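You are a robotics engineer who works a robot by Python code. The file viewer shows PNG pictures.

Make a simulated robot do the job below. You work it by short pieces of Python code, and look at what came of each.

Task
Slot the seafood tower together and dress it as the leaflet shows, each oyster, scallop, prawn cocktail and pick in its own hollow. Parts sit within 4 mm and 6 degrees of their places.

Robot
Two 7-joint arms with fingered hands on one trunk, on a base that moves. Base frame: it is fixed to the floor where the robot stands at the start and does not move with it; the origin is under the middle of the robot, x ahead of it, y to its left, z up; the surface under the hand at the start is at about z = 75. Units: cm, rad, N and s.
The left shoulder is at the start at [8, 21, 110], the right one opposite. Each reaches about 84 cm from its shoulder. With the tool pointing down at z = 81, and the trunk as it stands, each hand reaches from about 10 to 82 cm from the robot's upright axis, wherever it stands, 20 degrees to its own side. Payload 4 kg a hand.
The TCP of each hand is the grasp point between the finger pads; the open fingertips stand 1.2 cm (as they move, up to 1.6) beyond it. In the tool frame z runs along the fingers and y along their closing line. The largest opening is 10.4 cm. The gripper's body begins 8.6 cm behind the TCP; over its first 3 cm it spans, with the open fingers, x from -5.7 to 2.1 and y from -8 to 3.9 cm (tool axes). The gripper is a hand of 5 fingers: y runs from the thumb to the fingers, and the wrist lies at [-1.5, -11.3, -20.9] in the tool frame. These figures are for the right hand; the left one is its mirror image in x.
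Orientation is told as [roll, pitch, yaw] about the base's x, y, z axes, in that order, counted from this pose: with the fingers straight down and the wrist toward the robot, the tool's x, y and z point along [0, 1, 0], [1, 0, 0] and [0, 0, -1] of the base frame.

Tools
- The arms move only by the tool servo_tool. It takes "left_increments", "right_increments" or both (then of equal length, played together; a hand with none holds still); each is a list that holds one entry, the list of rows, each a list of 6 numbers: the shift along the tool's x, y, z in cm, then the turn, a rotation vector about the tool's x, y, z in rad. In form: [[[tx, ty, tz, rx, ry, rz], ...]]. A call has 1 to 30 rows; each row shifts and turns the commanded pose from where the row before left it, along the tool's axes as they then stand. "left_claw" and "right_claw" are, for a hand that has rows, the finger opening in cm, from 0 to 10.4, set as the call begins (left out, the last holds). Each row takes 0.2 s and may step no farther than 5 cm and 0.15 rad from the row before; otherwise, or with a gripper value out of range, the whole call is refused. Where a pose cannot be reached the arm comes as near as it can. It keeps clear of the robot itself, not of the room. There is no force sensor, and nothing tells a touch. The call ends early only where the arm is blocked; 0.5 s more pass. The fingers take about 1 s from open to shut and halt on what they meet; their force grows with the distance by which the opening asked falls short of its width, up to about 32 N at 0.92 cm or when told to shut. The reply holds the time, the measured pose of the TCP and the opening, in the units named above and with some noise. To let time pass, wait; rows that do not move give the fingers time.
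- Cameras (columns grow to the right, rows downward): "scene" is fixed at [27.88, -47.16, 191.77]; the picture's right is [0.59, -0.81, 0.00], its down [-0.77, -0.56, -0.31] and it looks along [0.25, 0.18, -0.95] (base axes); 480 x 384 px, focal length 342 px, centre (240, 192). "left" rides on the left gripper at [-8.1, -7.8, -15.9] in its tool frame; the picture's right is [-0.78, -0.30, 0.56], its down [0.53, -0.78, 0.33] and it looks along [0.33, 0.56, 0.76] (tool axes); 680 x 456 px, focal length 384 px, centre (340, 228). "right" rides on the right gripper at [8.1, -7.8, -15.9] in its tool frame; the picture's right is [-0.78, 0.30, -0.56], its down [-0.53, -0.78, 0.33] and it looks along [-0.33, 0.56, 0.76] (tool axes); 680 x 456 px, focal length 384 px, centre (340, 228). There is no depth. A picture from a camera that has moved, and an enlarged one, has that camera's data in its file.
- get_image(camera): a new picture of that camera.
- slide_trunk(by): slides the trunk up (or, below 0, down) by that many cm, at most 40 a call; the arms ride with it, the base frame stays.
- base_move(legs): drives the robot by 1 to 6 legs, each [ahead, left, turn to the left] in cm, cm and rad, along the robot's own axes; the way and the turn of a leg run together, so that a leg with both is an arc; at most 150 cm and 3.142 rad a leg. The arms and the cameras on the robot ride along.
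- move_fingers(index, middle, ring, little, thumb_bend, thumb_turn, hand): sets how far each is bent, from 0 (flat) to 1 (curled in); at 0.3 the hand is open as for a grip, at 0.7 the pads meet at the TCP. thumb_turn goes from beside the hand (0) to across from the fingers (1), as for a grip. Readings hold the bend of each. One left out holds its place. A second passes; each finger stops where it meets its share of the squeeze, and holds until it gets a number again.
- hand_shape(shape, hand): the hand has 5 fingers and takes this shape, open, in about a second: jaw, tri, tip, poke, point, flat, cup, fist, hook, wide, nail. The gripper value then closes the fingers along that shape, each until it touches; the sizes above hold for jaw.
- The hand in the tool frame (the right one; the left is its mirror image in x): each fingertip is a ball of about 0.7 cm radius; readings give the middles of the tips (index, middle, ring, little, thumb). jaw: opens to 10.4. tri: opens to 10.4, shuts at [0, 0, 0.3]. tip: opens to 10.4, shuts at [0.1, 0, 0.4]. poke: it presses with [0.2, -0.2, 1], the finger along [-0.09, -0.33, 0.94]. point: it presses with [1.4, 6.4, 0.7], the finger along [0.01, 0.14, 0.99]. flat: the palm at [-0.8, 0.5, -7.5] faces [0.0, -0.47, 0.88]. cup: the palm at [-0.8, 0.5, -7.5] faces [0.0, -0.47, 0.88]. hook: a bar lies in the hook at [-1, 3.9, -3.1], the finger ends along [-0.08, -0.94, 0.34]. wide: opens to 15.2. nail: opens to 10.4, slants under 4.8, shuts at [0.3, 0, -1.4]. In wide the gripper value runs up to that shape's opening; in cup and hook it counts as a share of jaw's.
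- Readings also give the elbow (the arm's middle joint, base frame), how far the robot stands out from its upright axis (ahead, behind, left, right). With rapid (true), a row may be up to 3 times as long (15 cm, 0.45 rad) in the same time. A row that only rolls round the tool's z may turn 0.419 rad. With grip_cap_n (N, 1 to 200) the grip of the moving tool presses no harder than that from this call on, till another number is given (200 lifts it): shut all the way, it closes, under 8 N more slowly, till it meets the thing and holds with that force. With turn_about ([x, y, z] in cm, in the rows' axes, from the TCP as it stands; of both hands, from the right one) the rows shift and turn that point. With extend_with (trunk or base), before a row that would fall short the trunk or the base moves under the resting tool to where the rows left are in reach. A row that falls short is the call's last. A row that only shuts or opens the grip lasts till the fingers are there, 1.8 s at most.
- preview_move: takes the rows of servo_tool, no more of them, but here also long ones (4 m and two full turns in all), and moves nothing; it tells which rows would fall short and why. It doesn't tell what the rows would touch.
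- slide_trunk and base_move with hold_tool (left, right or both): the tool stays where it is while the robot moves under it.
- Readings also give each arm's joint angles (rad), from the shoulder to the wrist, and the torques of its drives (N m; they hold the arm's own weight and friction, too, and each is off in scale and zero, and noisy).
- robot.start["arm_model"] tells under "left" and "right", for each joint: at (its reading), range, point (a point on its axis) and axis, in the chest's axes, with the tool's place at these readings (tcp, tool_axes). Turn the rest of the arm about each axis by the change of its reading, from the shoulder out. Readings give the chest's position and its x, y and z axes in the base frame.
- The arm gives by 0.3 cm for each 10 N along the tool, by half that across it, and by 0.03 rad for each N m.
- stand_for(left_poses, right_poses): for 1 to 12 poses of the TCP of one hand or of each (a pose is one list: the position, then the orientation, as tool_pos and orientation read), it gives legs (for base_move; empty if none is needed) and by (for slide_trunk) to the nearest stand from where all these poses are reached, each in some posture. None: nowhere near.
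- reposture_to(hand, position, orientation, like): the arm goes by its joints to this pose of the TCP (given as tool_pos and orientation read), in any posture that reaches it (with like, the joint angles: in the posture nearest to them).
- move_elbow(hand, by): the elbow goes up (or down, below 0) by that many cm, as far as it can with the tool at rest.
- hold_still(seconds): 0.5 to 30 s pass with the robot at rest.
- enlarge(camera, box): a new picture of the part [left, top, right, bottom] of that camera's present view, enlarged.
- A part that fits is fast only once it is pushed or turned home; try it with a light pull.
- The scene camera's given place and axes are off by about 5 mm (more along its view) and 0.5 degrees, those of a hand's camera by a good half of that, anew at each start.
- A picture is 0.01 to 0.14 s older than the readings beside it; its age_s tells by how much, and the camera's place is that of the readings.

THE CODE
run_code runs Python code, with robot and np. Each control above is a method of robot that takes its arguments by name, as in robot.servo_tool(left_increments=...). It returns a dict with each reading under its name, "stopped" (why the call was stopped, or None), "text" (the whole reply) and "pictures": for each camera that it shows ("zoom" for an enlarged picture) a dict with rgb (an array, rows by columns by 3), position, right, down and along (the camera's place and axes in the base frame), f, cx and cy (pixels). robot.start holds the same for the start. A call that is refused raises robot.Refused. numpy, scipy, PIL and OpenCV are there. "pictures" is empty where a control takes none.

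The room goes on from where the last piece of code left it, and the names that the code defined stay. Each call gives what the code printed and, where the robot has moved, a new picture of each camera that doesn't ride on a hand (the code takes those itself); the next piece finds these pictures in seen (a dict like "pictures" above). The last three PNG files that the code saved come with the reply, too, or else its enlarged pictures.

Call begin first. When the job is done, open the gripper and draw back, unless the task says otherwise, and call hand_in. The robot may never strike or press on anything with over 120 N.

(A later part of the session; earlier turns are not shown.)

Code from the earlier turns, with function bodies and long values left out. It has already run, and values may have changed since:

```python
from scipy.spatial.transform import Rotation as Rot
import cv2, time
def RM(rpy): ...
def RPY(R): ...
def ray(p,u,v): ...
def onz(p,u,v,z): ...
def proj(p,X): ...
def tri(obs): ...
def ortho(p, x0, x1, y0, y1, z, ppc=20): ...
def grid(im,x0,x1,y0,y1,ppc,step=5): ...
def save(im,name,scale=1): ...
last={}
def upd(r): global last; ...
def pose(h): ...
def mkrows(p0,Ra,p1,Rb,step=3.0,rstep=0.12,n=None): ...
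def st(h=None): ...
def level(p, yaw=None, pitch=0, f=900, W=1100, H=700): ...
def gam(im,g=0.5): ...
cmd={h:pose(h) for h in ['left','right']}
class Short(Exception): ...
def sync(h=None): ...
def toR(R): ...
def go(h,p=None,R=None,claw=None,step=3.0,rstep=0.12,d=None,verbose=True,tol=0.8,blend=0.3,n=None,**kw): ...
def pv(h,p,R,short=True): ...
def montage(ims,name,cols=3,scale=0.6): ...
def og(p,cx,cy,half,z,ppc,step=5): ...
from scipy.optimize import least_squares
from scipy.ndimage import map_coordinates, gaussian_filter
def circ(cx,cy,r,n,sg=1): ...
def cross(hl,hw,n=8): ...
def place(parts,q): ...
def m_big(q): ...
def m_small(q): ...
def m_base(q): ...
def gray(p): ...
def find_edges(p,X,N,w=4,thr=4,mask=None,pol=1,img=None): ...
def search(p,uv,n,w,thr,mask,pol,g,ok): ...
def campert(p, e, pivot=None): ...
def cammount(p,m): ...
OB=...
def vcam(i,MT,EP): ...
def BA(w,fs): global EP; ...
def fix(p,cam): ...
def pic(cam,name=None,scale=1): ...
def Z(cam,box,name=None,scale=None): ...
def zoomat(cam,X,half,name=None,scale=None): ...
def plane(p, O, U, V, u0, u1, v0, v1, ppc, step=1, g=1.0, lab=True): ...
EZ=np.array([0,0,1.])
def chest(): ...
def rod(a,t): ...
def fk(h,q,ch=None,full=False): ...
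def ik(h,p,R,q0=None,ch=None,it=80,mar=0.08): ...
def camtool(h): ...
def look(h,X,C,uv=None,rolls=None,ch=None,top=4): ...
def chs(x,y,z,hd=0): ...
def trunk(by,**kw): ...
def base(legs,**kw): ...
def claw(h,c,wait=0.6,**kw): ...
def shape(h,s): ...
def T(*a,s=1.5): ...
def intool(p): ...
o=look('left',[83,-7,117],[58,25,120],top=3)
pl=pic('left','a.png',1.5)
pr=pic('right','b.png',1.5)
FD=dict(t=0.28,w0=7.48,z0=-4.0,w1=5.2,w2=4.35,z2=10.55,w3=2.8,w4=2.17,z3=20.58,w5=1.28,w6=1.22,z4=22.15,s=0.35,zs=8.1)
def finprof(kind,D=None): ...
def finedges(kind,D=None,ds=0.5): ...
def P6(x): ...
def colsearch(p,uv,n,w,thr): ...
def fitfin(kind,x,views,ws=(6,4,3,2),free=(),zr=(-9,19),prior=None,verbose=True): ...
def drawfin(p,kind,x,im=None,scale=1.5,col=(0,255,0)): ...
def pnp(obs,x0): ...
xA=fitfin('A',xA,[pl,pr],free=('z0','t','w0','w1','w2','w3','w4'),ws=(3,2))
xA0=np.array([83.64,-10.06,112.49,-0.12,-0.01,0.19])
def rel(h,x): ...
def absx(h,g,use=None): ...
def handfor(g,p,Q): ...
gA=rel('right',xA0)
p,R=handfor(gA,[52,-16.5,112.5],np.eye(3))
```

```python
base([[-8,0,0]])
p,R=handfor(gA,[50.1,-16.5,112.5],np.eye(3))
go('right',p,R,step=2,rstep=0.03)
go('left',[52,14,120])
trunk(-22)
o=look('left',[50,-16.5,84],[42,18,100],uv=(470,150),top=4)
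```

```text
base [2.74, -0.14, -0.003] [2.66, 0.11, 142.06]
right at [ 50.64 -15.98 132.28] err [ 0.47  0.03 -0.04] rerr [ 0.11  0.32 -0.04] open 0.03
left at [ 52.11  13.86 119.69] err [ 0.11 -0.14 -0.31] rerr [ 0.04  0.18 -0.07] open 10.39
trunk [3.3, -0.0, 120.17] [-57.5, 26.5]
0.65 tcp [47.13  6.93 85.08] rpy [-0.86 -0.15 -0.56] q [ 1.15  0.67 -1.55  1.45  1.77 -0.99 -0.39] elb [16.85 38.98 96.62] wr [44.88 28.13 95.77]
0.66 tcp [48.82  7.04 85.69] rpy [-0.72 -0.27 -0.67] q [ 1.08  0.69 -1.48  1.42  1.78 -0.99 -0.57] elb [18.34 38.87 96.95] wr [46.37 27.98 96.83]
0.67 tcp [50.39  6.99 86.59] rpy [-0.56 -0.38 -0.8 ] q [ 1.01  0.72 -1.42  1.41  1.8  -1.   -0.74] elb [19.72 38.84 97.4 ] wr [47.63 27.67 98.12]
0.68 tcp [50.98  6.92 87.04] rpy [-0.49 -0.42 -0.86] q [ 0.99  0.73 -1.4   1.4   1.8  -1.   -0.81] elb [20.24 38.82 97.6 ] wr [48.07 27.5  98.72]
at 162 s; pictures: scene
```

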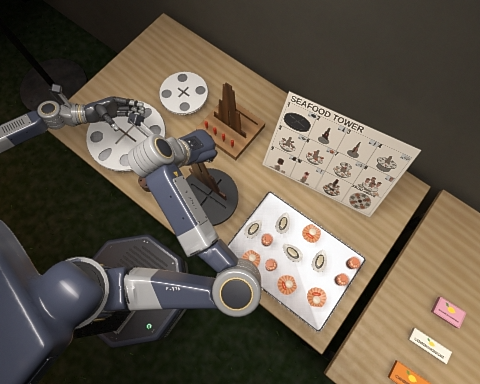

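```python
o=look('left',[50,-16.5,84],[40,14,106],uv=(470,150),top=4)
p,R,q=o[0]
if pv('left',p,R): go('left',p,R)
pl=pic('left','a.png',1.5); pr=pic('right','b.png',1.5)
```

```text
0.65 tcp [52.82  3.83 95.81] rpy [ 0.22 -0.35 -1.42] q [ 0.86  1.18 -1.54  1.68  1.72 -0.75 -0.88] elb [ 27.55  43.48 108.55] wr [ 47.16  20.88 111.5 ]
0.65 tcp [52.2   4.69 94.34] rpy [ 0.04 -0.36 -1.25] q [ 0.9   1.14 -1.56  1.66  1.72 -0.75 -0.74] elb [ 26.51  43.75 107.67] wr [ 47.07  21.93 110.  ]
0.66 tcp [53.09  2.85 97.3 ] rpy [ 0.39 -0.3  -1.59] q [ 0.83  1.21 -1.52  1.7   1.71 -0.74 -1.02] elb [ 28.46  43.26 109.52] wr [ 46.9   19.76 112.93]
0.66 tcp [51.28  5.38 92.96] rpy [-0.13 -0.34 -1.07] q [ 0.94  1.11 -1.59  1.66  1.71 -0.75 -0.59] elb [ 25.34  44.05 106.85] wr [ 46.62  22.87 108.49]
left at [53.01  3.87 95.75] err [ 0.19  0.04 -0.06] rerr [-0.03 -0.13 -0.01] open 10.39
at 166 s; pictures: scene, a.png, b.png
```

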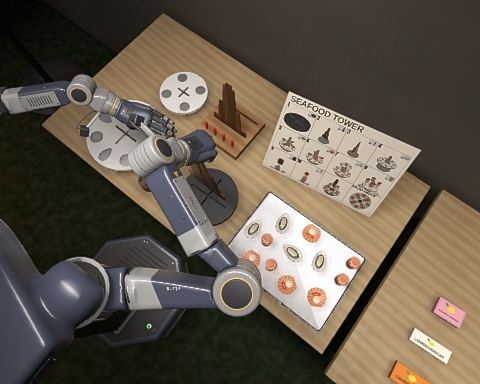

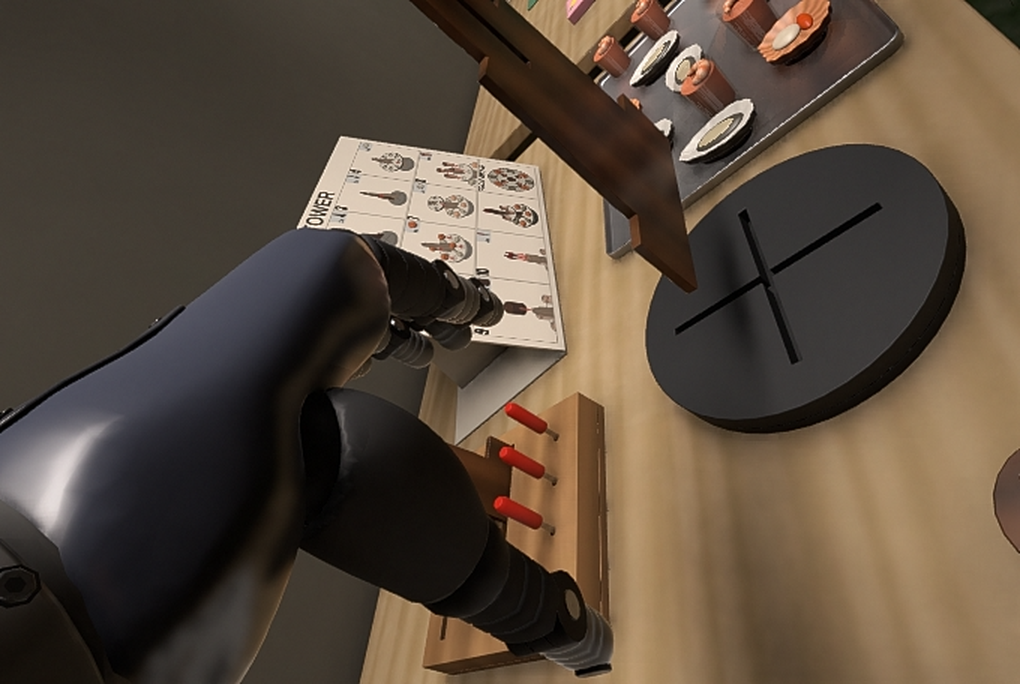

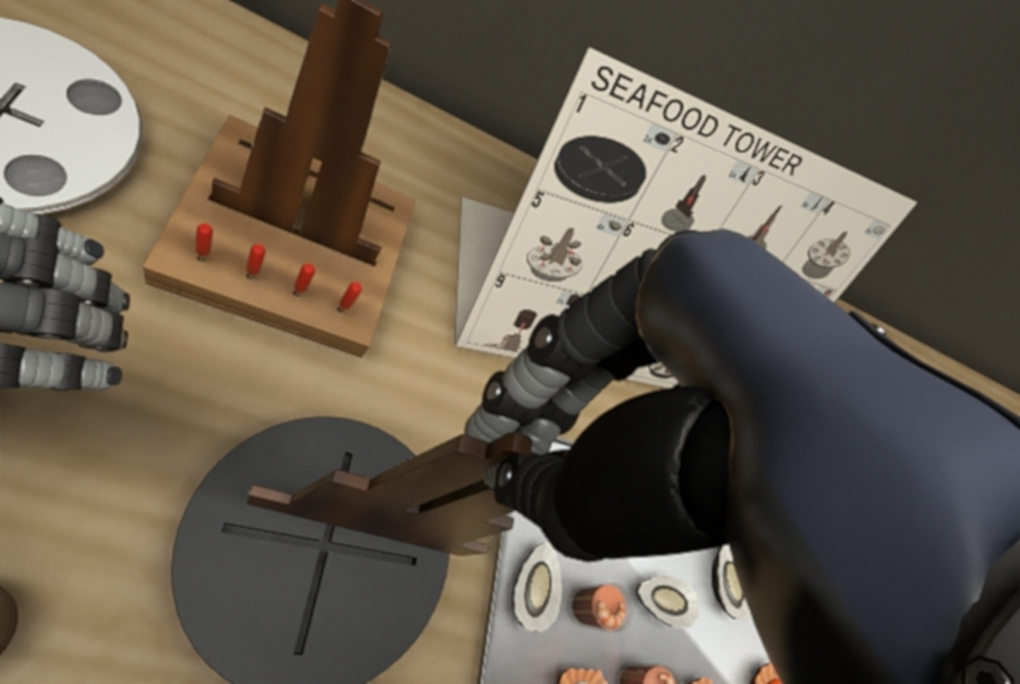

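```python
def loc(p,names=('base',),ws=(5,3,2),verbose=True,sig=(0.1,0.002)):
    e=np.zeros(6); piv=p['tcp'][0] if 'tcp' in p else None; gray(p); k=np.sqrt(p['f']/384)
    for w in ws:
        q=campert(p,e,piv); obs=[]
        for nm in names:
            X,N=OB[nm][0](OB[nm][1]); ok,E,n=find_edges(q,X,N,w*k,4 if nm=='base' else 10); obs.append((X[ok],E[ok],n[ok]))
        X,E,n=[np.vstack([o[i] for o in obs]) for i in range(3)]; fs=w/5
        def res(e):
            r=((proj(campert(p,e,piv),X)-E)*n).sum(1)/k
            return np.r_[np.sign(r)*fs*np.sqrt(np.log1p((r/fs)**2))/0.8,e/np.repeat(sig,3)]
        s=least_squares(res,e,x_scale=np.repeat(sig,3));e=s.x
    if verbose: print('loc',p['cam'],e*[1,1,1,57,57,57],len(X),np.median(np.abs(s.fun[:-6])).round(2))
    return campert(p,e,piv)
def same(z,p):
    z=dict(z)
    for k in ('position','right','down','along'): z[k]=p[k]
    return z
pl=loc(pl);pr=loc(pr)
zl=same(Z('left',[300,20,600,221],'a.png'),pl); zr=same(Z('right',[130,270,370,431],'b.png'),pr)
```

```text
loc left [ 0.07  0.02  0.04 -0.07 -0.06  0.01] 128 0.16
loc right [ 0.09  0.08 -0.09  0.05 -0.09 -0.04] 139 0.19
at 166 s; pictures: a.png, b.png
```

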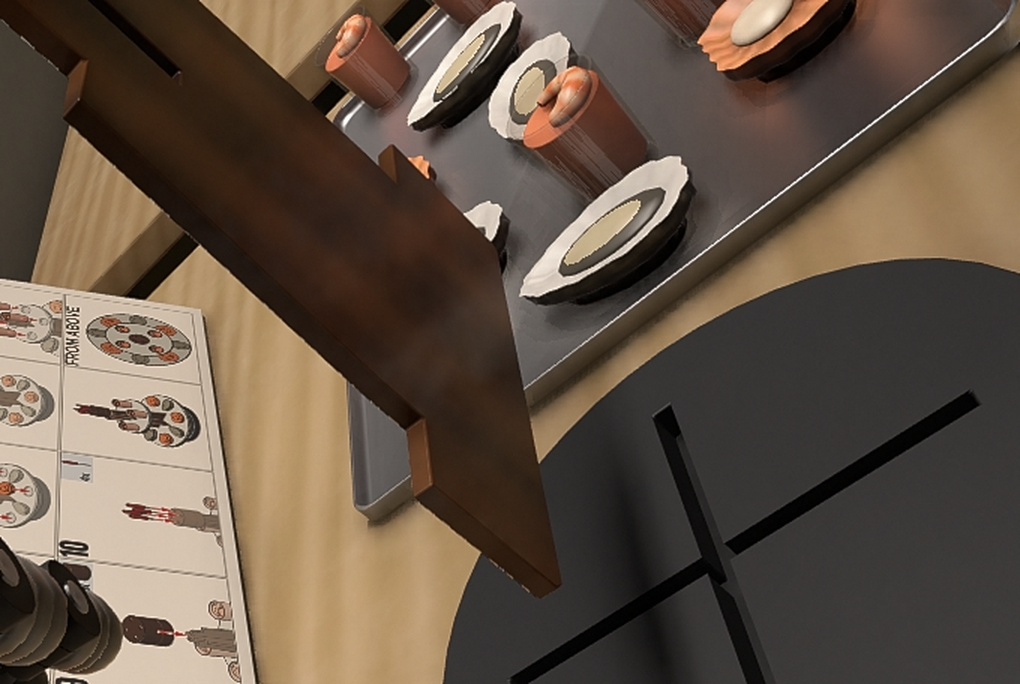

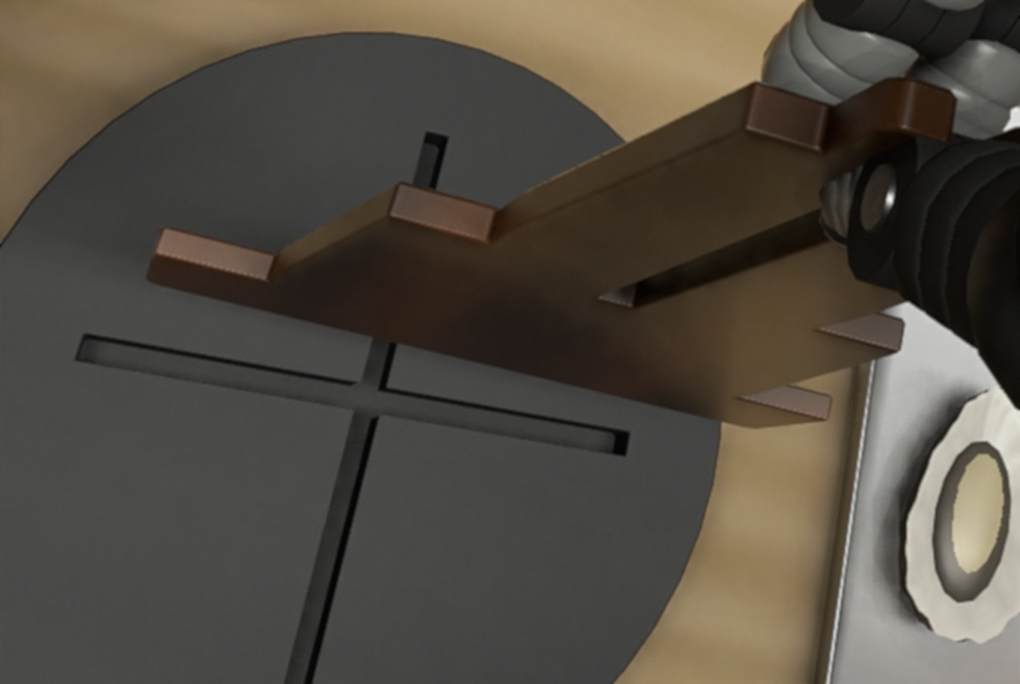

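```python
c1=T((zl,561,586),(zr,146,279)); c2=T((zl,497,249),(zr,753,428))
s1=T((zl,433,485),(zr,155,253)); s2=T((zl,393,144),(zr,828,420)); s1b=T((zl,416,499),(zr,164,227))
s3=T((zl,424,418),(zr,268,280)); u1=T((zl,81,99),(zr,390,216));u1b=T((zl,64,119),(zr,400,182)); u2=T((zl,87,59),(zr,489,242))
print(np.linalg.norm(c1-c2),np.linalg.norm(s1-s2),np.linalg.norm(s1-c1),np.linalg.norm(s1-s1b),np.linalg.norm(u1-u1b),np.linalg.norm(s1-s3),np.linalg.norm(u1-u2))
xA=absx('right',gA)
xA=fitfin('A',xA,[zl,zr],free=('z0',),ws=(10,6,4,3,2))
xA=fitfin('A',xA,[zl,zr],free=('z0','t','w0','w1','w2','w3','w4'),ws=(3,2))
save(drawfin(zl,'A',xA),'a.png');save(drawfin(zr,'A',xA),'b.png')
```

```text
[50.89 -9.7  85.66] [0.06 0.06]
[ 50.16 -24.61  85.93] [0.01 0.01]
[50.81 -9.56 90.3 ] [0. 0.]
[ 50.01 -24.44  90.89] [0.01 0.01]
[51.34 -9.57 90.28] [0.01 0.01]
[ 50.69 -11.79  90.47] [0.02 0.02]
[ 50.38 -12.29 100.93] [0.01 0.01]
[ 50.91 -12.3  100.95] [0. 0.]
[ 50.27 -13.83 101.05] [0.02 0.02]
14.924795445421246 14.914296161114963 4.64516066547854 0.5273986853577687 0.535881525582274 2.2469639919613535 1.5555396202719751
fin [ 50.67 -17.    90.63] rot deg [-2.04 -1.64 -2.95] {'z0': np.float64(-4.893)} [94, 123] med 0.19
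fin [ 50.67 -17.    90.61] rot deg [-1.87 -1.53 -2.88] {'z0': np.float64(-4.86), 't': np.float64(0.278), 'w0': np.float64(7.465), 'w1': np.float64(5.286), 'w2': np.float64(4.36), 'w3': np.float64(2.831), 'w4': np.float64(2.182)} [93, 124] med 0.1
at 166 s; pictures: a.png, b.png
```

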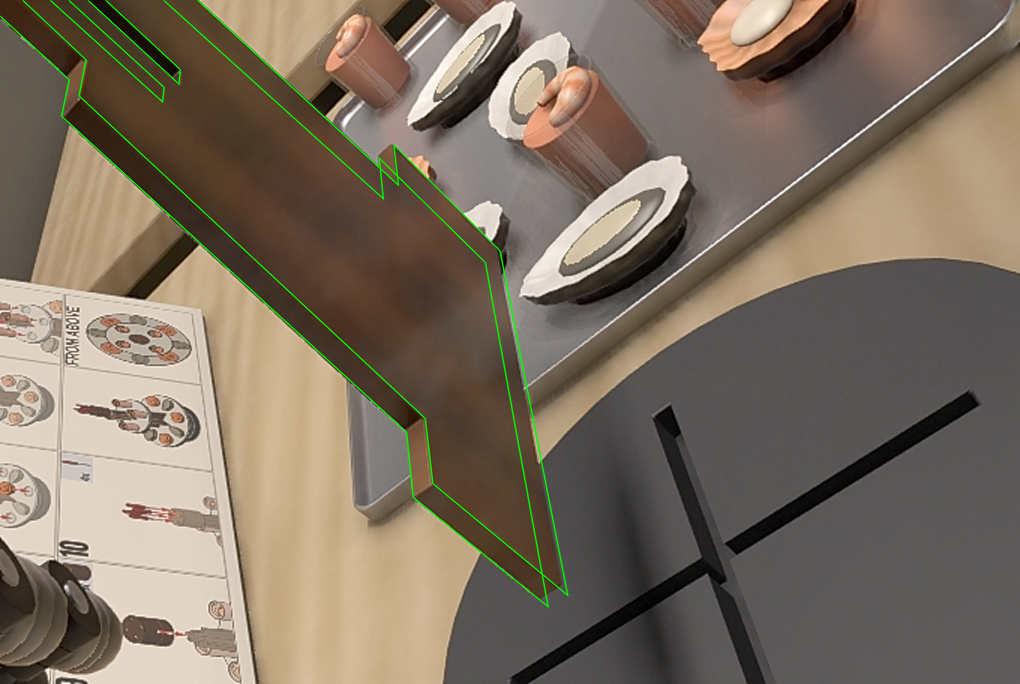

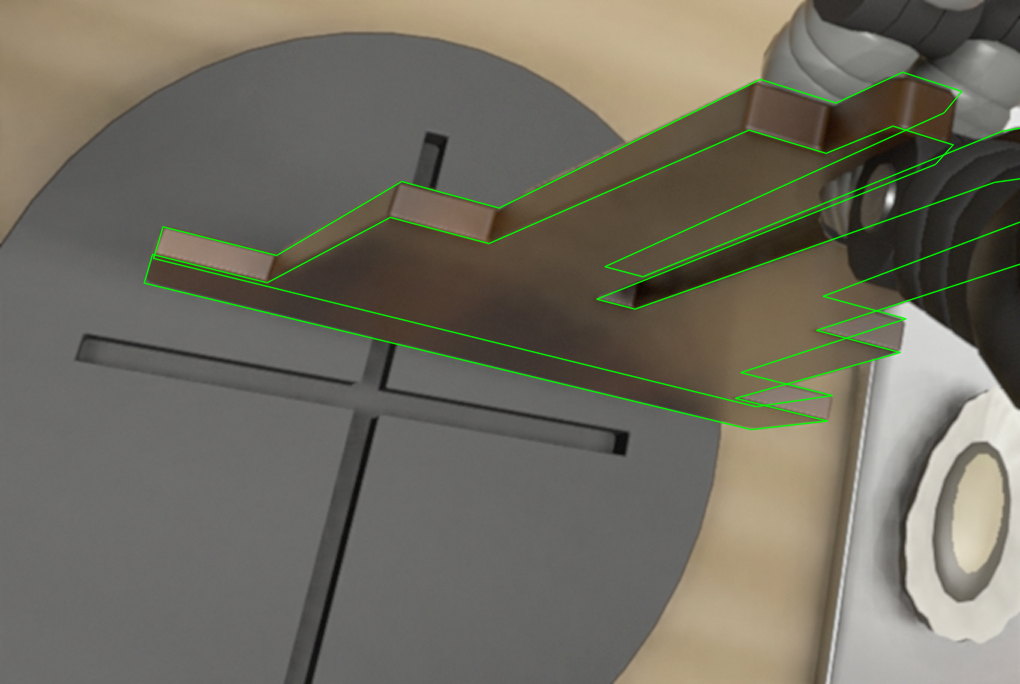

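```python
FD.update(z0=-4.83,t=0.275,w0=7.465,w1=5.28,w2=4.36,w3=2.83,w4=2.18)
BC=OB['base'][1][:3].copy()
def zoombox(p,X,pad=15,minw=120):
    uv=proj(p,X);H,W=p['rgb'].shape[:2]
    lo=np.maximum(uv.min(0)-pad,0);hi=np.minimum(uv.max(0)+pad,[W,H]);c=(lo+hi)/2
    hw=min(W/2,max((hi-lo)[0]/2,(hi-lo)[1]/2*W/H,minw/2));hh=hw*H/W
    c=np.clip(c,[hw,hh],[W-hw,H-hh]); return [c[0]-hw,c[1]-hh,c[0]+hw,c[1]+hh]
def finpts(kind,x,zmax=12):
    P=finprof(kind);P=P[P[:,1]<zmax];t,R=P6(x);return np.c_[np.zeros(len(P)),P]@R.T+t
def foot(x): t,R=P6(x); return t+R@[0,0,FD['z0']]
def measfin(kind,x0,cams=('left','right'),ws=(10,6,4,2.5,2),show=True,names=('base',),zmax=12,zr=(-9,19)):
    zs=[]
    for c in cams:
        p=pic(c)
        if names: p=loc(p,names,verbose=False)
        zs.append(same(Z(c,zoombox(p,finpts(kind,x0,zmax))),p))
    x=fitfin(kind,x0,zs,ws=ws,zr=zr); print('foot - base',foot(x)-BC)
    if show:
        for z,nm in zip(zs,['a.png','b.png','c.png']): save(drawfin(z,kind,x),nm)
    return x,zs
def movefin(h,x,ft,Q=np.eye(3),**kw):
    # rigid correction of the commanded pose so that the foot goes to ft, with orientation Q
    t,R=P6(x);f=foot(x);dR=Q@R.T;p,Rh=cmd[h]
    go(h,np.array(ft)+dR@(p-f),dR@Rh,blend=0,**kw)
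    return np.r_[np.array(ft)-Q@[0,0,FD['z0']],Rot.from_matrix(Q).as_rotvec()]
xA=xA[:6]
xA=movefin('right',xA,BC+[0,0,1.2],step=1.2,rstep=0.02)
upd(robot.hold_still(seconds=0.7))
xA,zs=measfin('A',xA)
```

```text
right at [ 50.35 -16.1  103.2 ] err [-0.08  0.19  0.04] rerr [-0.34  0.11  0.08] open 0.03
fin [ 50.03 -16.55  83.51] rot deg [-0.25 -0.07 -0.18] {} [110, 122] med 0.14
foot - base [-0.07 -0.07  1.22]
at 169 s; pictures: scene, a.png, b.png
```

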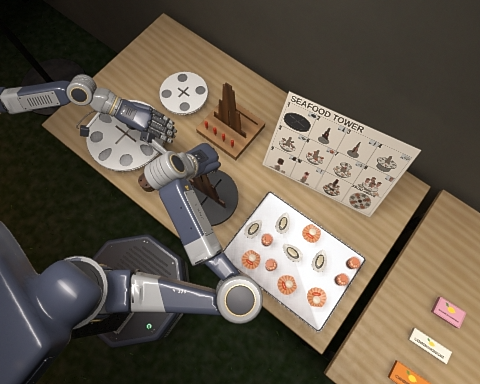

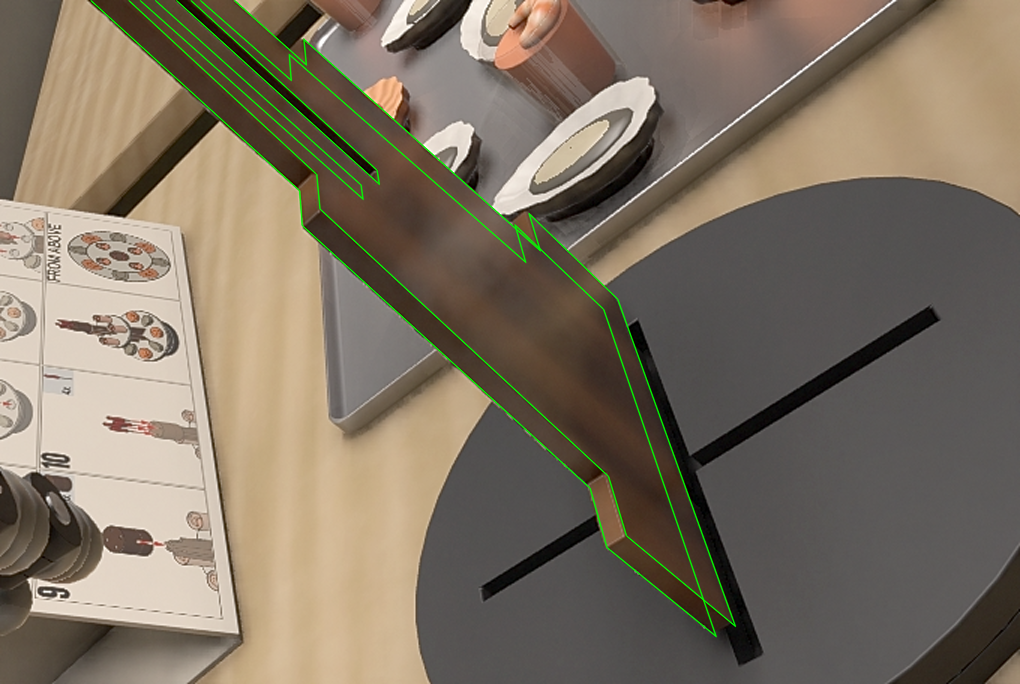

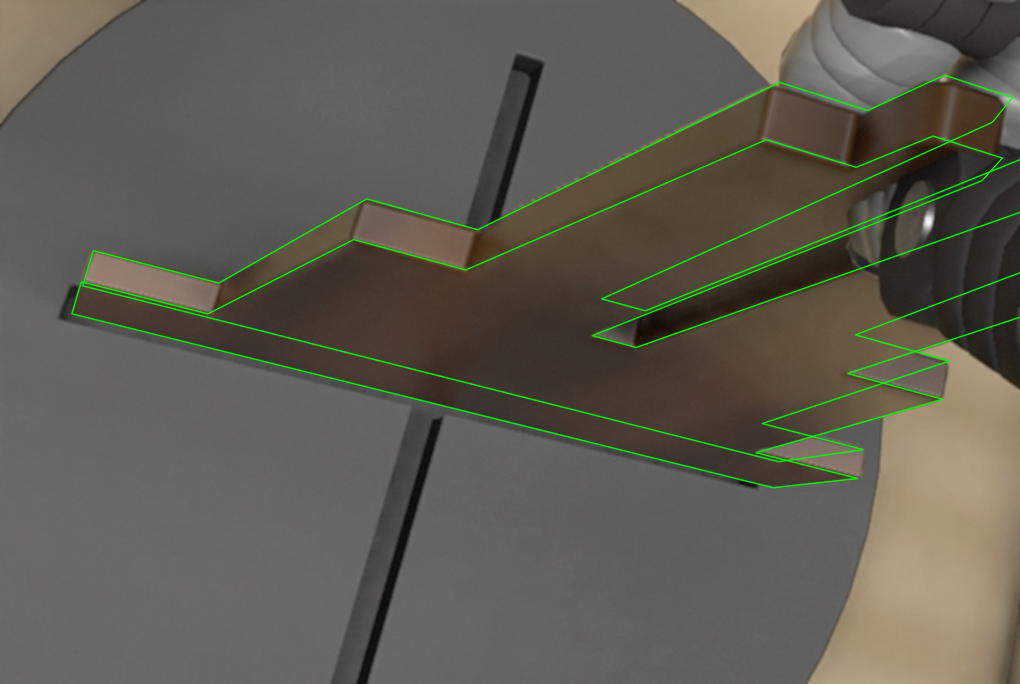

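```python
xA=movefin('right',xA,BC+[0,0,0.3],step=0.4,rstep=0.02)
upd(robot.hold_still(seconds=0.7))
xA,zs=measfin('A',xA,ws=(4,2.5,2))
```

```text
right at [ 50.48 -16.22 102.16] err [-0.06  0.1  -0.08] rerr [-0.43 -0.05 -0.17] open 0.03
fin [ 50.18 -16.64  82.57] rot deg [-0.51 -0.05 -0.18] {} [113, 119] med 0.2
foot - base [ 0.08 -0.19  0.28]
at 170 s; pictures: scene, a.png, b.png
```

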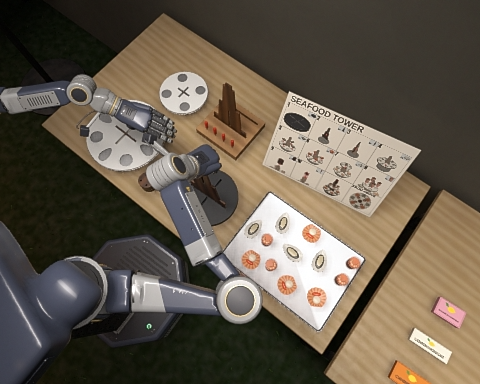

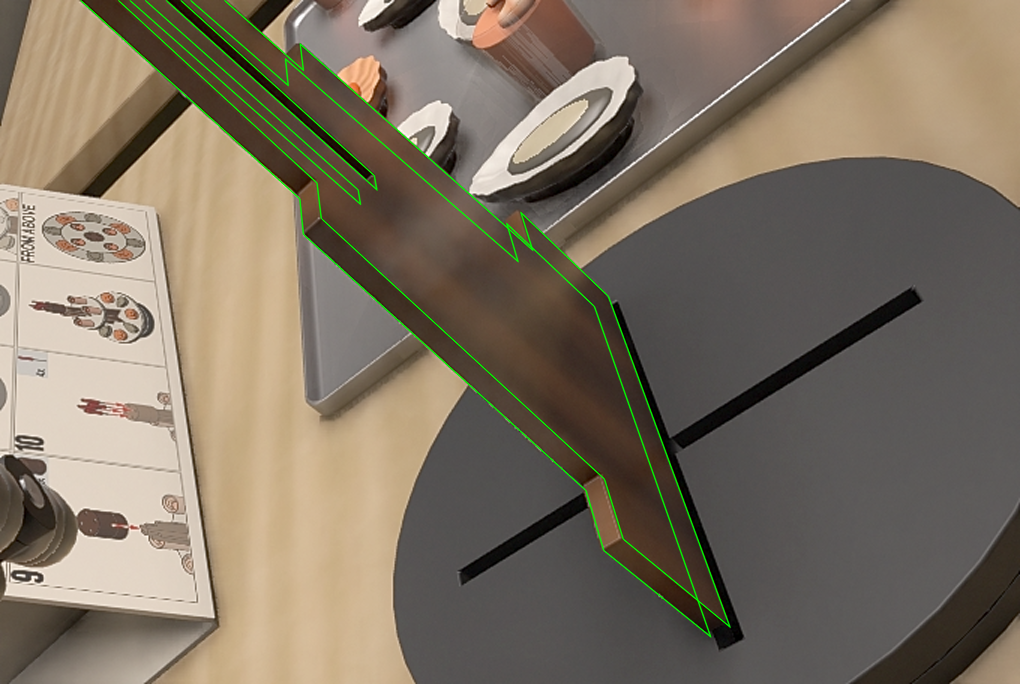

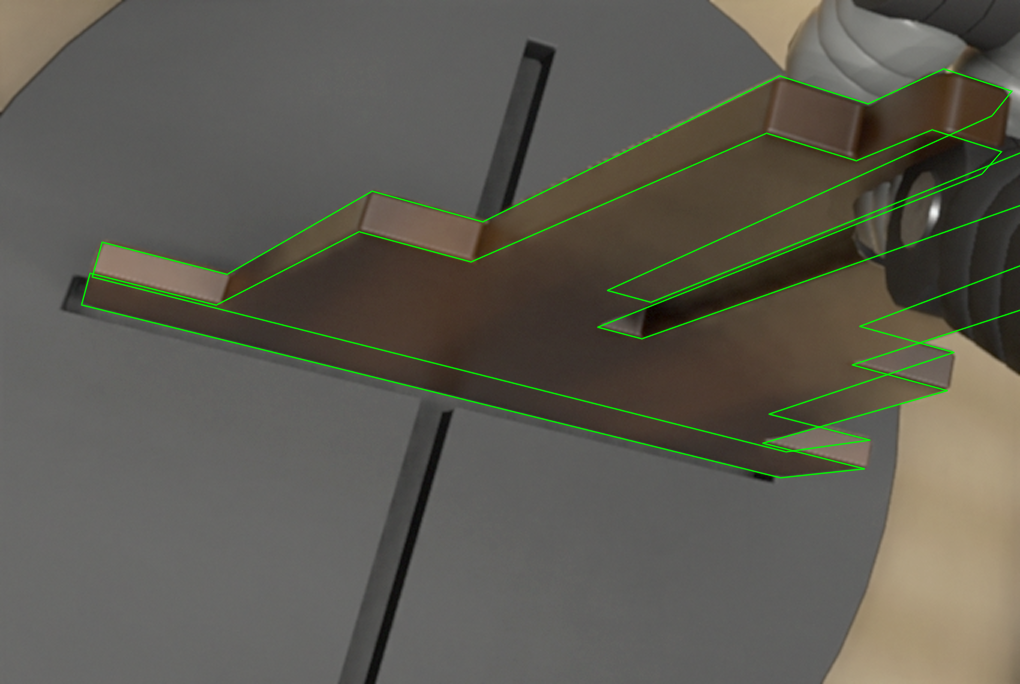

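```python
go('right',d=[-0.06,0.18,0],blend=0)
upd(robot.hold_still(seconds=0.5))
xA,zs=measfin('A',xA+[-.06,.18,0,0,0,0],ws=(4,2.5,2),show=False)
e=foot(xA)-BC
go('right',d=[-e[0]*.7,-e[1]*.7,-0.7],step=0.25)
upd(robot.hold_still(seconds=0.5))
xA,zs=measfin('A',xA+[0,0,-.6,0,0,0],ws=(6,4,2.5,2))
```

```text
right at [ 50.36 -16.13 102.19] err [-0.12  0.01 -0.05] rerr [-0.26  0.27  0.46] open 0.03
fin [ 49.96 -16.36  82.57] rot deg [-0.23  0.22  0.26] {} [112, 122] med 0.22
foot - base [-0.17  0.12  0.28]
right at [ 50.6  -16.06 101.87] err [0.   0.17 0.33] rerr [-0.05  0.12  0.38] open 0.03
fin [ 50.04 -16.4   82.34] rot deg [0.24 0.61 0.61] {} [111, 123] med 0.17
foot - base [-0.12  0.11  0.05]
at 173 s; pictures: scene, a.png, b.png
```

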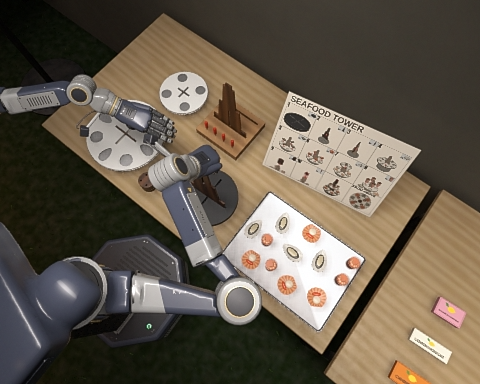

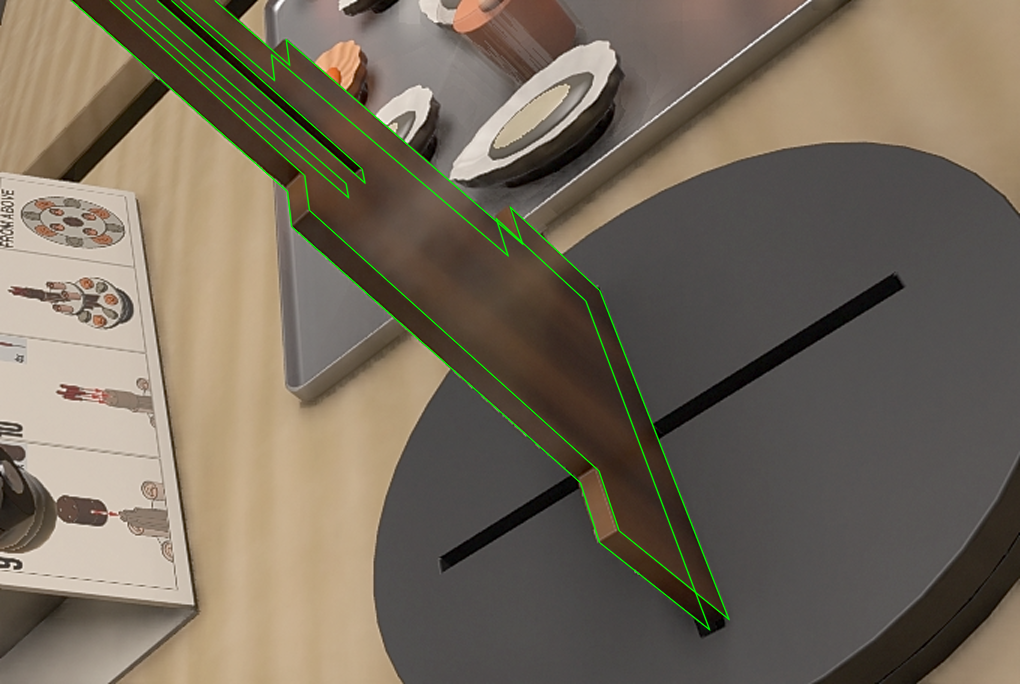

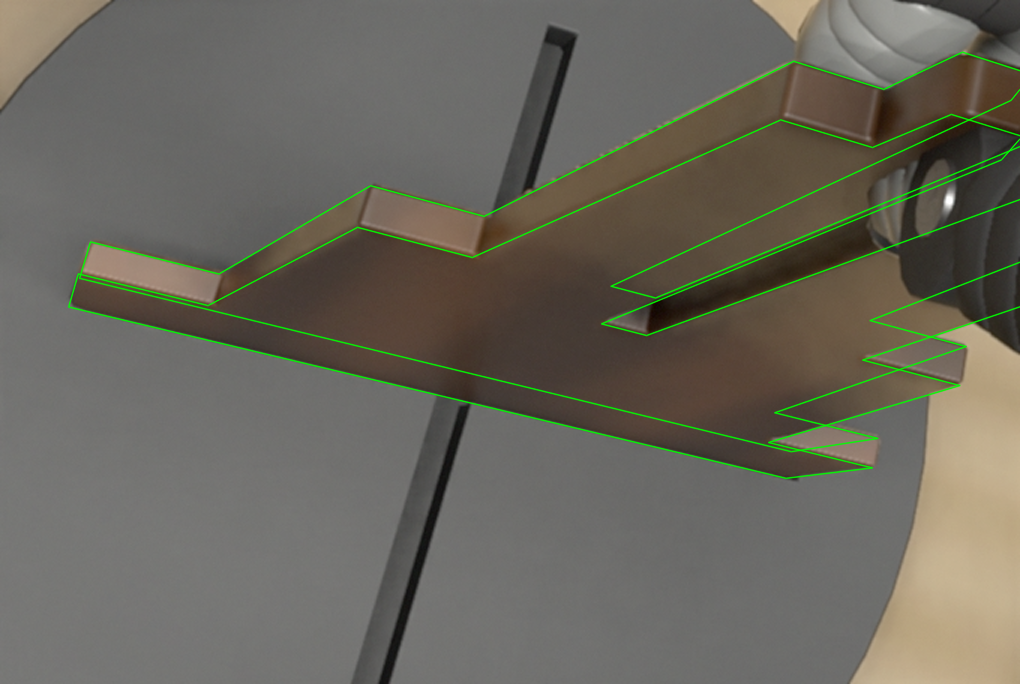

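```python
p,R=cmd['right']
go('right',d=[0,-0.05,0.35],R=rod(EZ,-0.008)@R,n=1)
go('right',d=[0.15,0,-0.1],n=2)
upd(robot.hold_still(seconds=0.5))
xA,zs=measfin('A',xA,ws=(4,2.5,2),show=False)
```

```text
right at [ 50.79 -16.22 101.93] err [0.19 0.06 0.04] rerr [-0.35  0.06  0.34] open 0.03
right at [ 50.77 -16.1  101.89] err [0.02 0.18 0.1 ] rerr [-0.35  0.06  0.34] open 0.03
fin [ 50.04 -16.36  82.35] rot deg [-0.03  0.77  0.31] {} [112, 122] med 0.2
foot - base [-0.14  0.13  0.06]
at 174 s; pictures: scene, 320_zoom.png, 322_zoom.png
```

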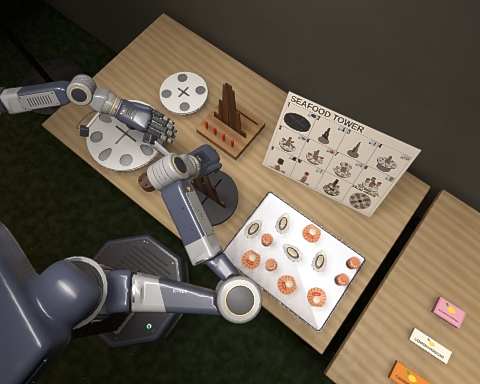

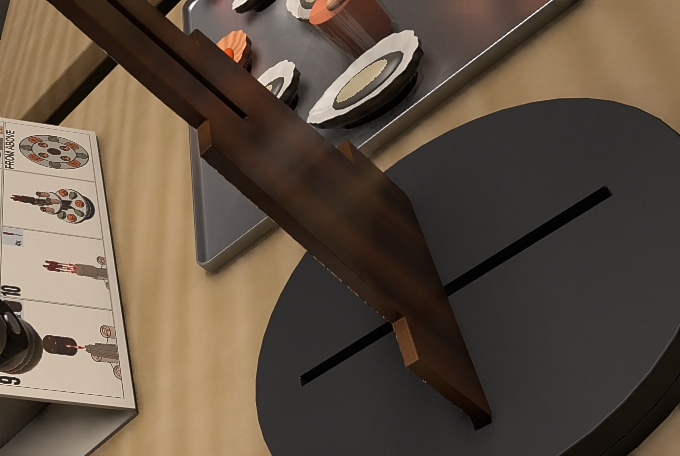

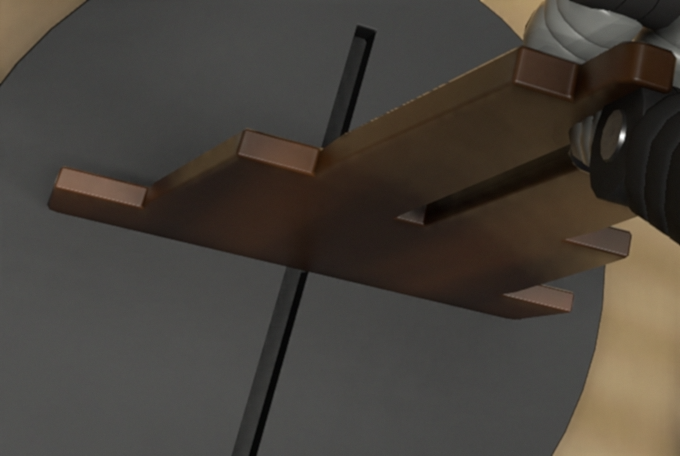

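```python
def quiet(f,*a,**k):
    import io,contextlib
    with contextlib.redirect_stdout(io.StringIO()): return f(*a,**k)
def eul(x): return np.degrees(Rot.from_rotvec(x[3:6]).as_euler('xyz'))
go('right',d=[0,-0.05,0.35],n=1)
for it in range(6):
    upd(robot.hold_still(seconds=0.5))
    xA,zs=quiet(measfin,'A',xA,ws=(5,3,2),show=False); e=foot(xA)-BC; print(it,e,eul(xA))
    if abs(e[0])<0.05 and abs(e[1])<0.09 and abs(eul(xA)[2])<0.45: break
    go('right',d=[-e[0]*.8,-e[1]*.8,(0.22-e[2])*.8],R=rod(EZ,-np.radians(eul(xA)[2])*.5)@cmd['right'][1],n=1,verbose=False)
go('right',d=[0,0,-0.55],n=1)
upd(robot.hold_still(seconds=0.5))
xA,zs=measfin('A',xA+[0,0,-.4,0,0,0],ws=(6,4,2.5,2))
```

```text
right at [ 50.71 -16.15 102.02] err [-0.04  0.18 -0.12] rerr [-0.45  0.13  0.35] open 0.03
0 [-0.05  0.14 -0.1 ] [0.15 0.68 0.01]
1 [ 0.29 -0.18 -0.22] [-0.29  0.03 -0.65]
2 [ 0.31 -0.27 -0.33] [-1.5  -0.99 -0.86]
3 [-0.04 -0.04 -0.1 ] [-1.03 -0.61 -0.41]
right at [ 50.36 -15.91 102.61] err [ 0.05  0.17 -0.03] rerr [-0.41  0.06  0.11] open 0.03
fin [ 50.   -16.32  82.36] rot deg [-0.6  -0.23 -0.14] {} [103, 113] med 0.19
foot - base [-0.09  0.13  0.08]
at 179 s; pictures: scene, a.png, b.png
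```

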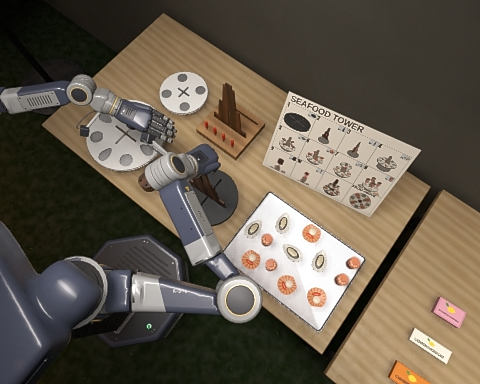

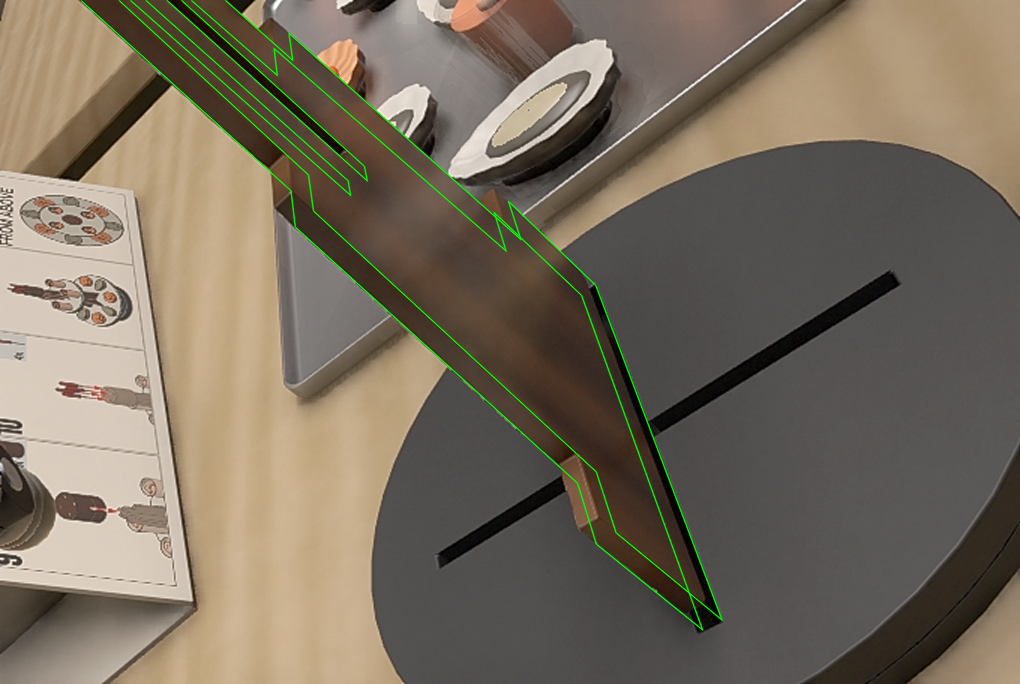

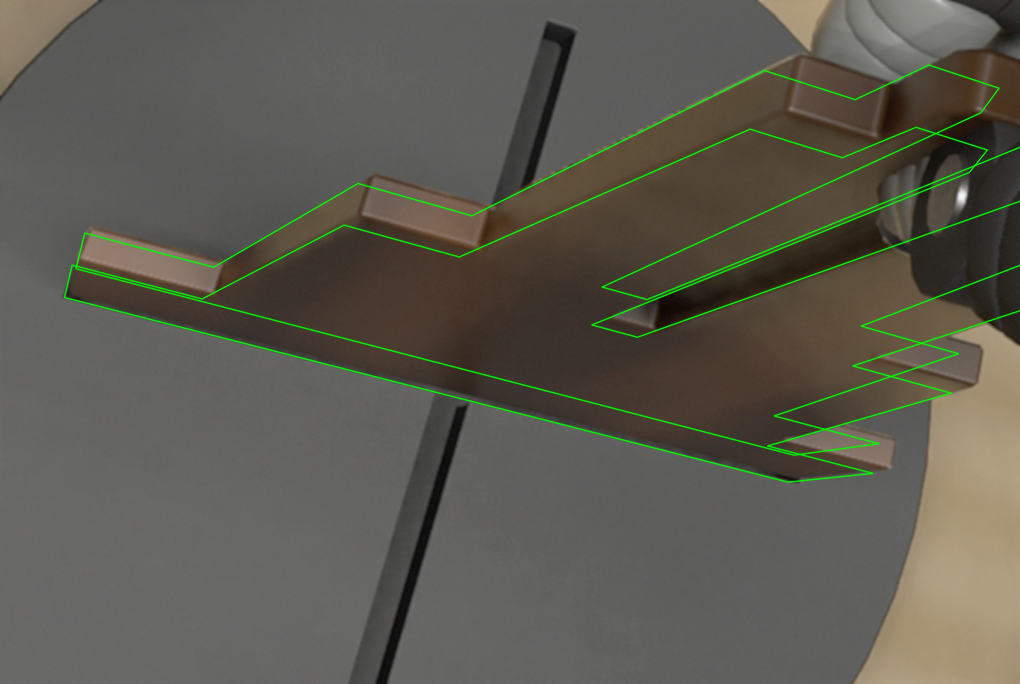

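```python
def fitfin(kind,x,views,ws=(6,4,3,2),zr=(-4.5,21),verbose=True,score=False):
    x=np.array(x[:6],float); xp=x.copy(); X0,Tn0,N10,N20=finedges(kind,ds=0.35)
    wt=np.where(np.abs(N20[:,2])>0.9,2.0,1.0)
    for w in ws:
        t,R=P6(x);X,Tn,N1,N2=X0@R.T+t,Tn0@R.T,N10@R.T,N20@R.T;obs=[];tot=0
        for p in views:
            V=p['position']-X; V/=np.linalg.norm(V,axis=1)[:,None]; d1=(V*N1).sum(1);d2=(V*N2).sum(1); f1=d1>0; f2=d2>0
            vis=(f1!=f2)|(f1&f2&(N20[:,2]>0.9)&(w<5))
            sel=np.where(vis&(X0[:,2]>zr[0])&(X0[:,2]<zr[1])&(np.abs(X0[:,1])>0.6))[0]
            uv=proj(p,X[sel]);tt=proj(p,X[sel]+.01*Tn[sel])-uv;n=np.stack([tt[:,1],-tt[:,0]],1);n/=np.linalg.norm(n,axis=1)[:,None]
            k=np.sqrt(p['f']/384)
            ok,e=colsearch(p,uv,n,w*k,2.0); obs.append((p,sel[ok],e[ok],n[ok],k))
        def res(x):
            t,R=P6(x);X=X0@R.T+t; r=np.concatenate([((proj(p,X[i])-e)*n).sum(1)/k*wt[i] for p,i,e,n,k in obs])
            return np.r_[r,(x-xp)/np.array([1,1,1,.1,.1,.1])*0.3]
        s=least_squares(res,x,loss='cauchy',f_scale=max(0.4,w/4),x_scale=np.r_[[1]*3,[.05]*3]); x=s.x
    sc=(np.exp(-(s.fun[:-6]/0.8)**2)*np.concatenate([wt[o[1]]**2 for o in obs])).sum()
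    if verbose: print('fin',np.round(x[:3],2),'rot deg',np.round(eul(x),2),[len(o[1]) for o in obs],'score',round(sc))
    return (x,sc) if score else x
def measfin(kind,x0,cams=('left','right'),ws=(8,5,3,2),show=True,names=('base',),zmax=12,zr=(-4.5,21),dz=(0,-.4,.4)):
    zs=[]
    for c in cams:
        p=pic(c)
        if names: p=loc(p,names,verbose=False)
        zs.append(same(Z(c,zoombox(p,finpts(kind,x0,zmax))),p))
    x,sc=max([fitfin(kind,x0+[0,0,d,0,0,0],zs,ws=ws,zr=zr,verbose=False,score=True) for d in dz],key=lambda t:t[1])
    print('foot-base',foot(x)-BC,'rot',eul(x),'score',round(sc))
    if show:
        for z,nm in zip(zs,['a.png','b.png','c.png']): save(drawfin(z,kind,x),nm)
    return x,zs
xA,zs=measfin('A',xA+[0,0,0.7,0,0,0])
gA=rel('right',xA)
```

```text
foot-base [-0.08  0.12  0.79] rot [-0.35 -0.1   0.11] score 289
at 179 s; pictures: a.png, b.png
```

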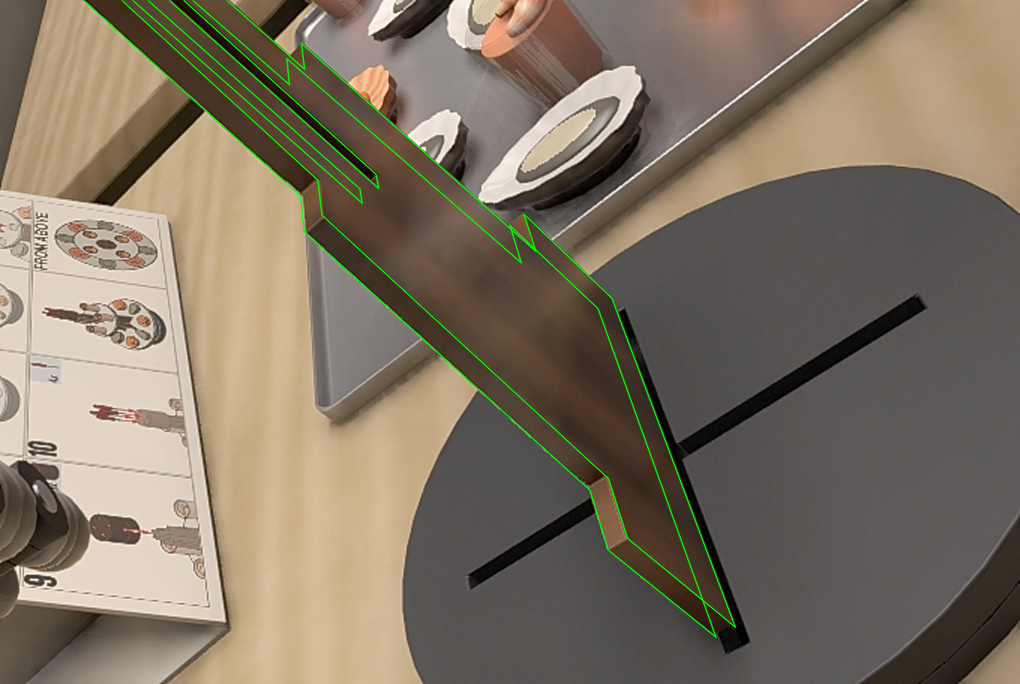

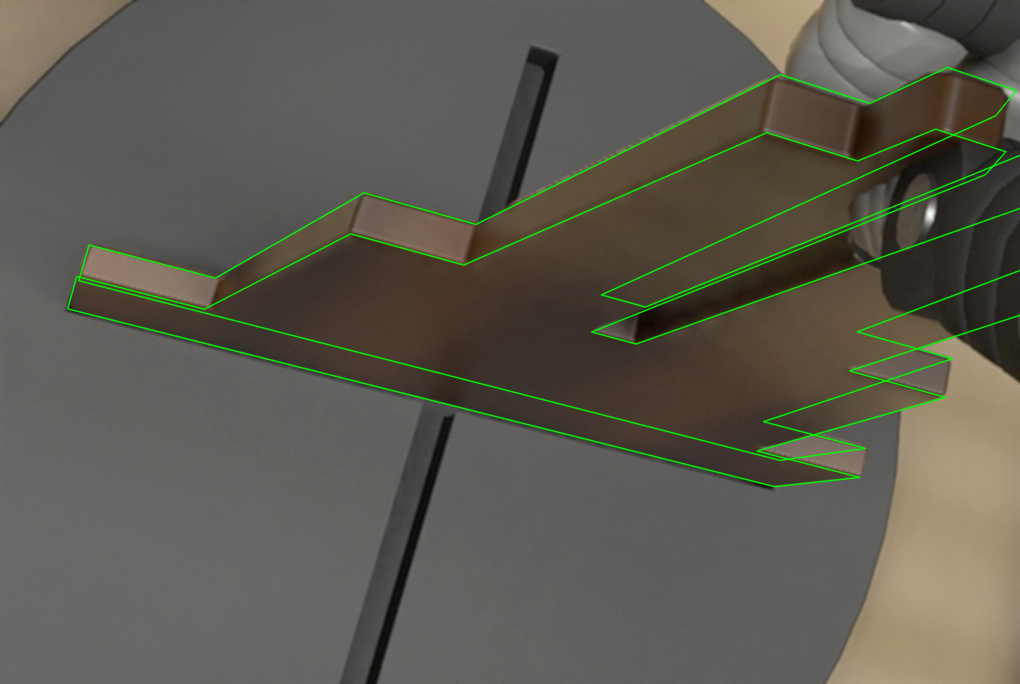

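```python
for it in range(7):
    e=foot(xA)-BC
    good=abs(e[0])<0.06 and abs(e[1])<0.1
    dz=-0.45 if (good or e[2]>0.6 or e[2]<-0.1) else (0.15-e[2])*.6
    d=np.array([-e[0]*.7,-e[1]*.7,dz])
    go('right',d=d,n=1,verbose=False); upd(robot.hold_still(seconds=0.5))
    xA,zs=measfin('A',xA+np.r_[d,0,0,0],show=True)
    print('   cmd z',cmd['right'][0][2].round(2),'meas',last['right_tool_pos'])
    if foot(xA)[2]-BC[2]<-0.2: break
```

```text
foot-base [ 0.03 -0.08  0.32] rot [-0.38  0.    0.21] score 277
   cmd z 102.19 meas [50.47, -16.15, 102.17]
foot-base [-0.3  -0.13  0.16] rot [-0.4   0.69  0.73] score 272
   cmd z 101.74 meas [50.41, -16.25, 101.99]
foot-base [-0.28 -0.12  0.17] rot [-0.23  1.18  0.88] score 307
   cmd z 101.74 meas [50.67, -16.09, 101.94]
foot-base [-0.25 -0.12  0.27] rot [-0.81  1.56  1.1 ] score 283
   cmd z 101.73 meas [50.75, -15.92, 102.03]
foot-base [-0.23 -0.13  0.16] rot [-0.6   2.02  0.97] score 356
   cmd z 101.66 meas [51.14, -15.96, 101.94]
foot-base [-0.24 -0.11  0.25] rot [-0.84  2.51  1.1 ] score 323
   cmd z 101.65 meas [51.06, -15.78, 102.03]
foot-base [-0.23 -0.11  0.28] rot [-1.11  2.81  1.18] score 291
   cmd z 101.59 meas [51.33, -15.88, 101.99]
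at 187 s; pictures: scene, a.png, b.png
```

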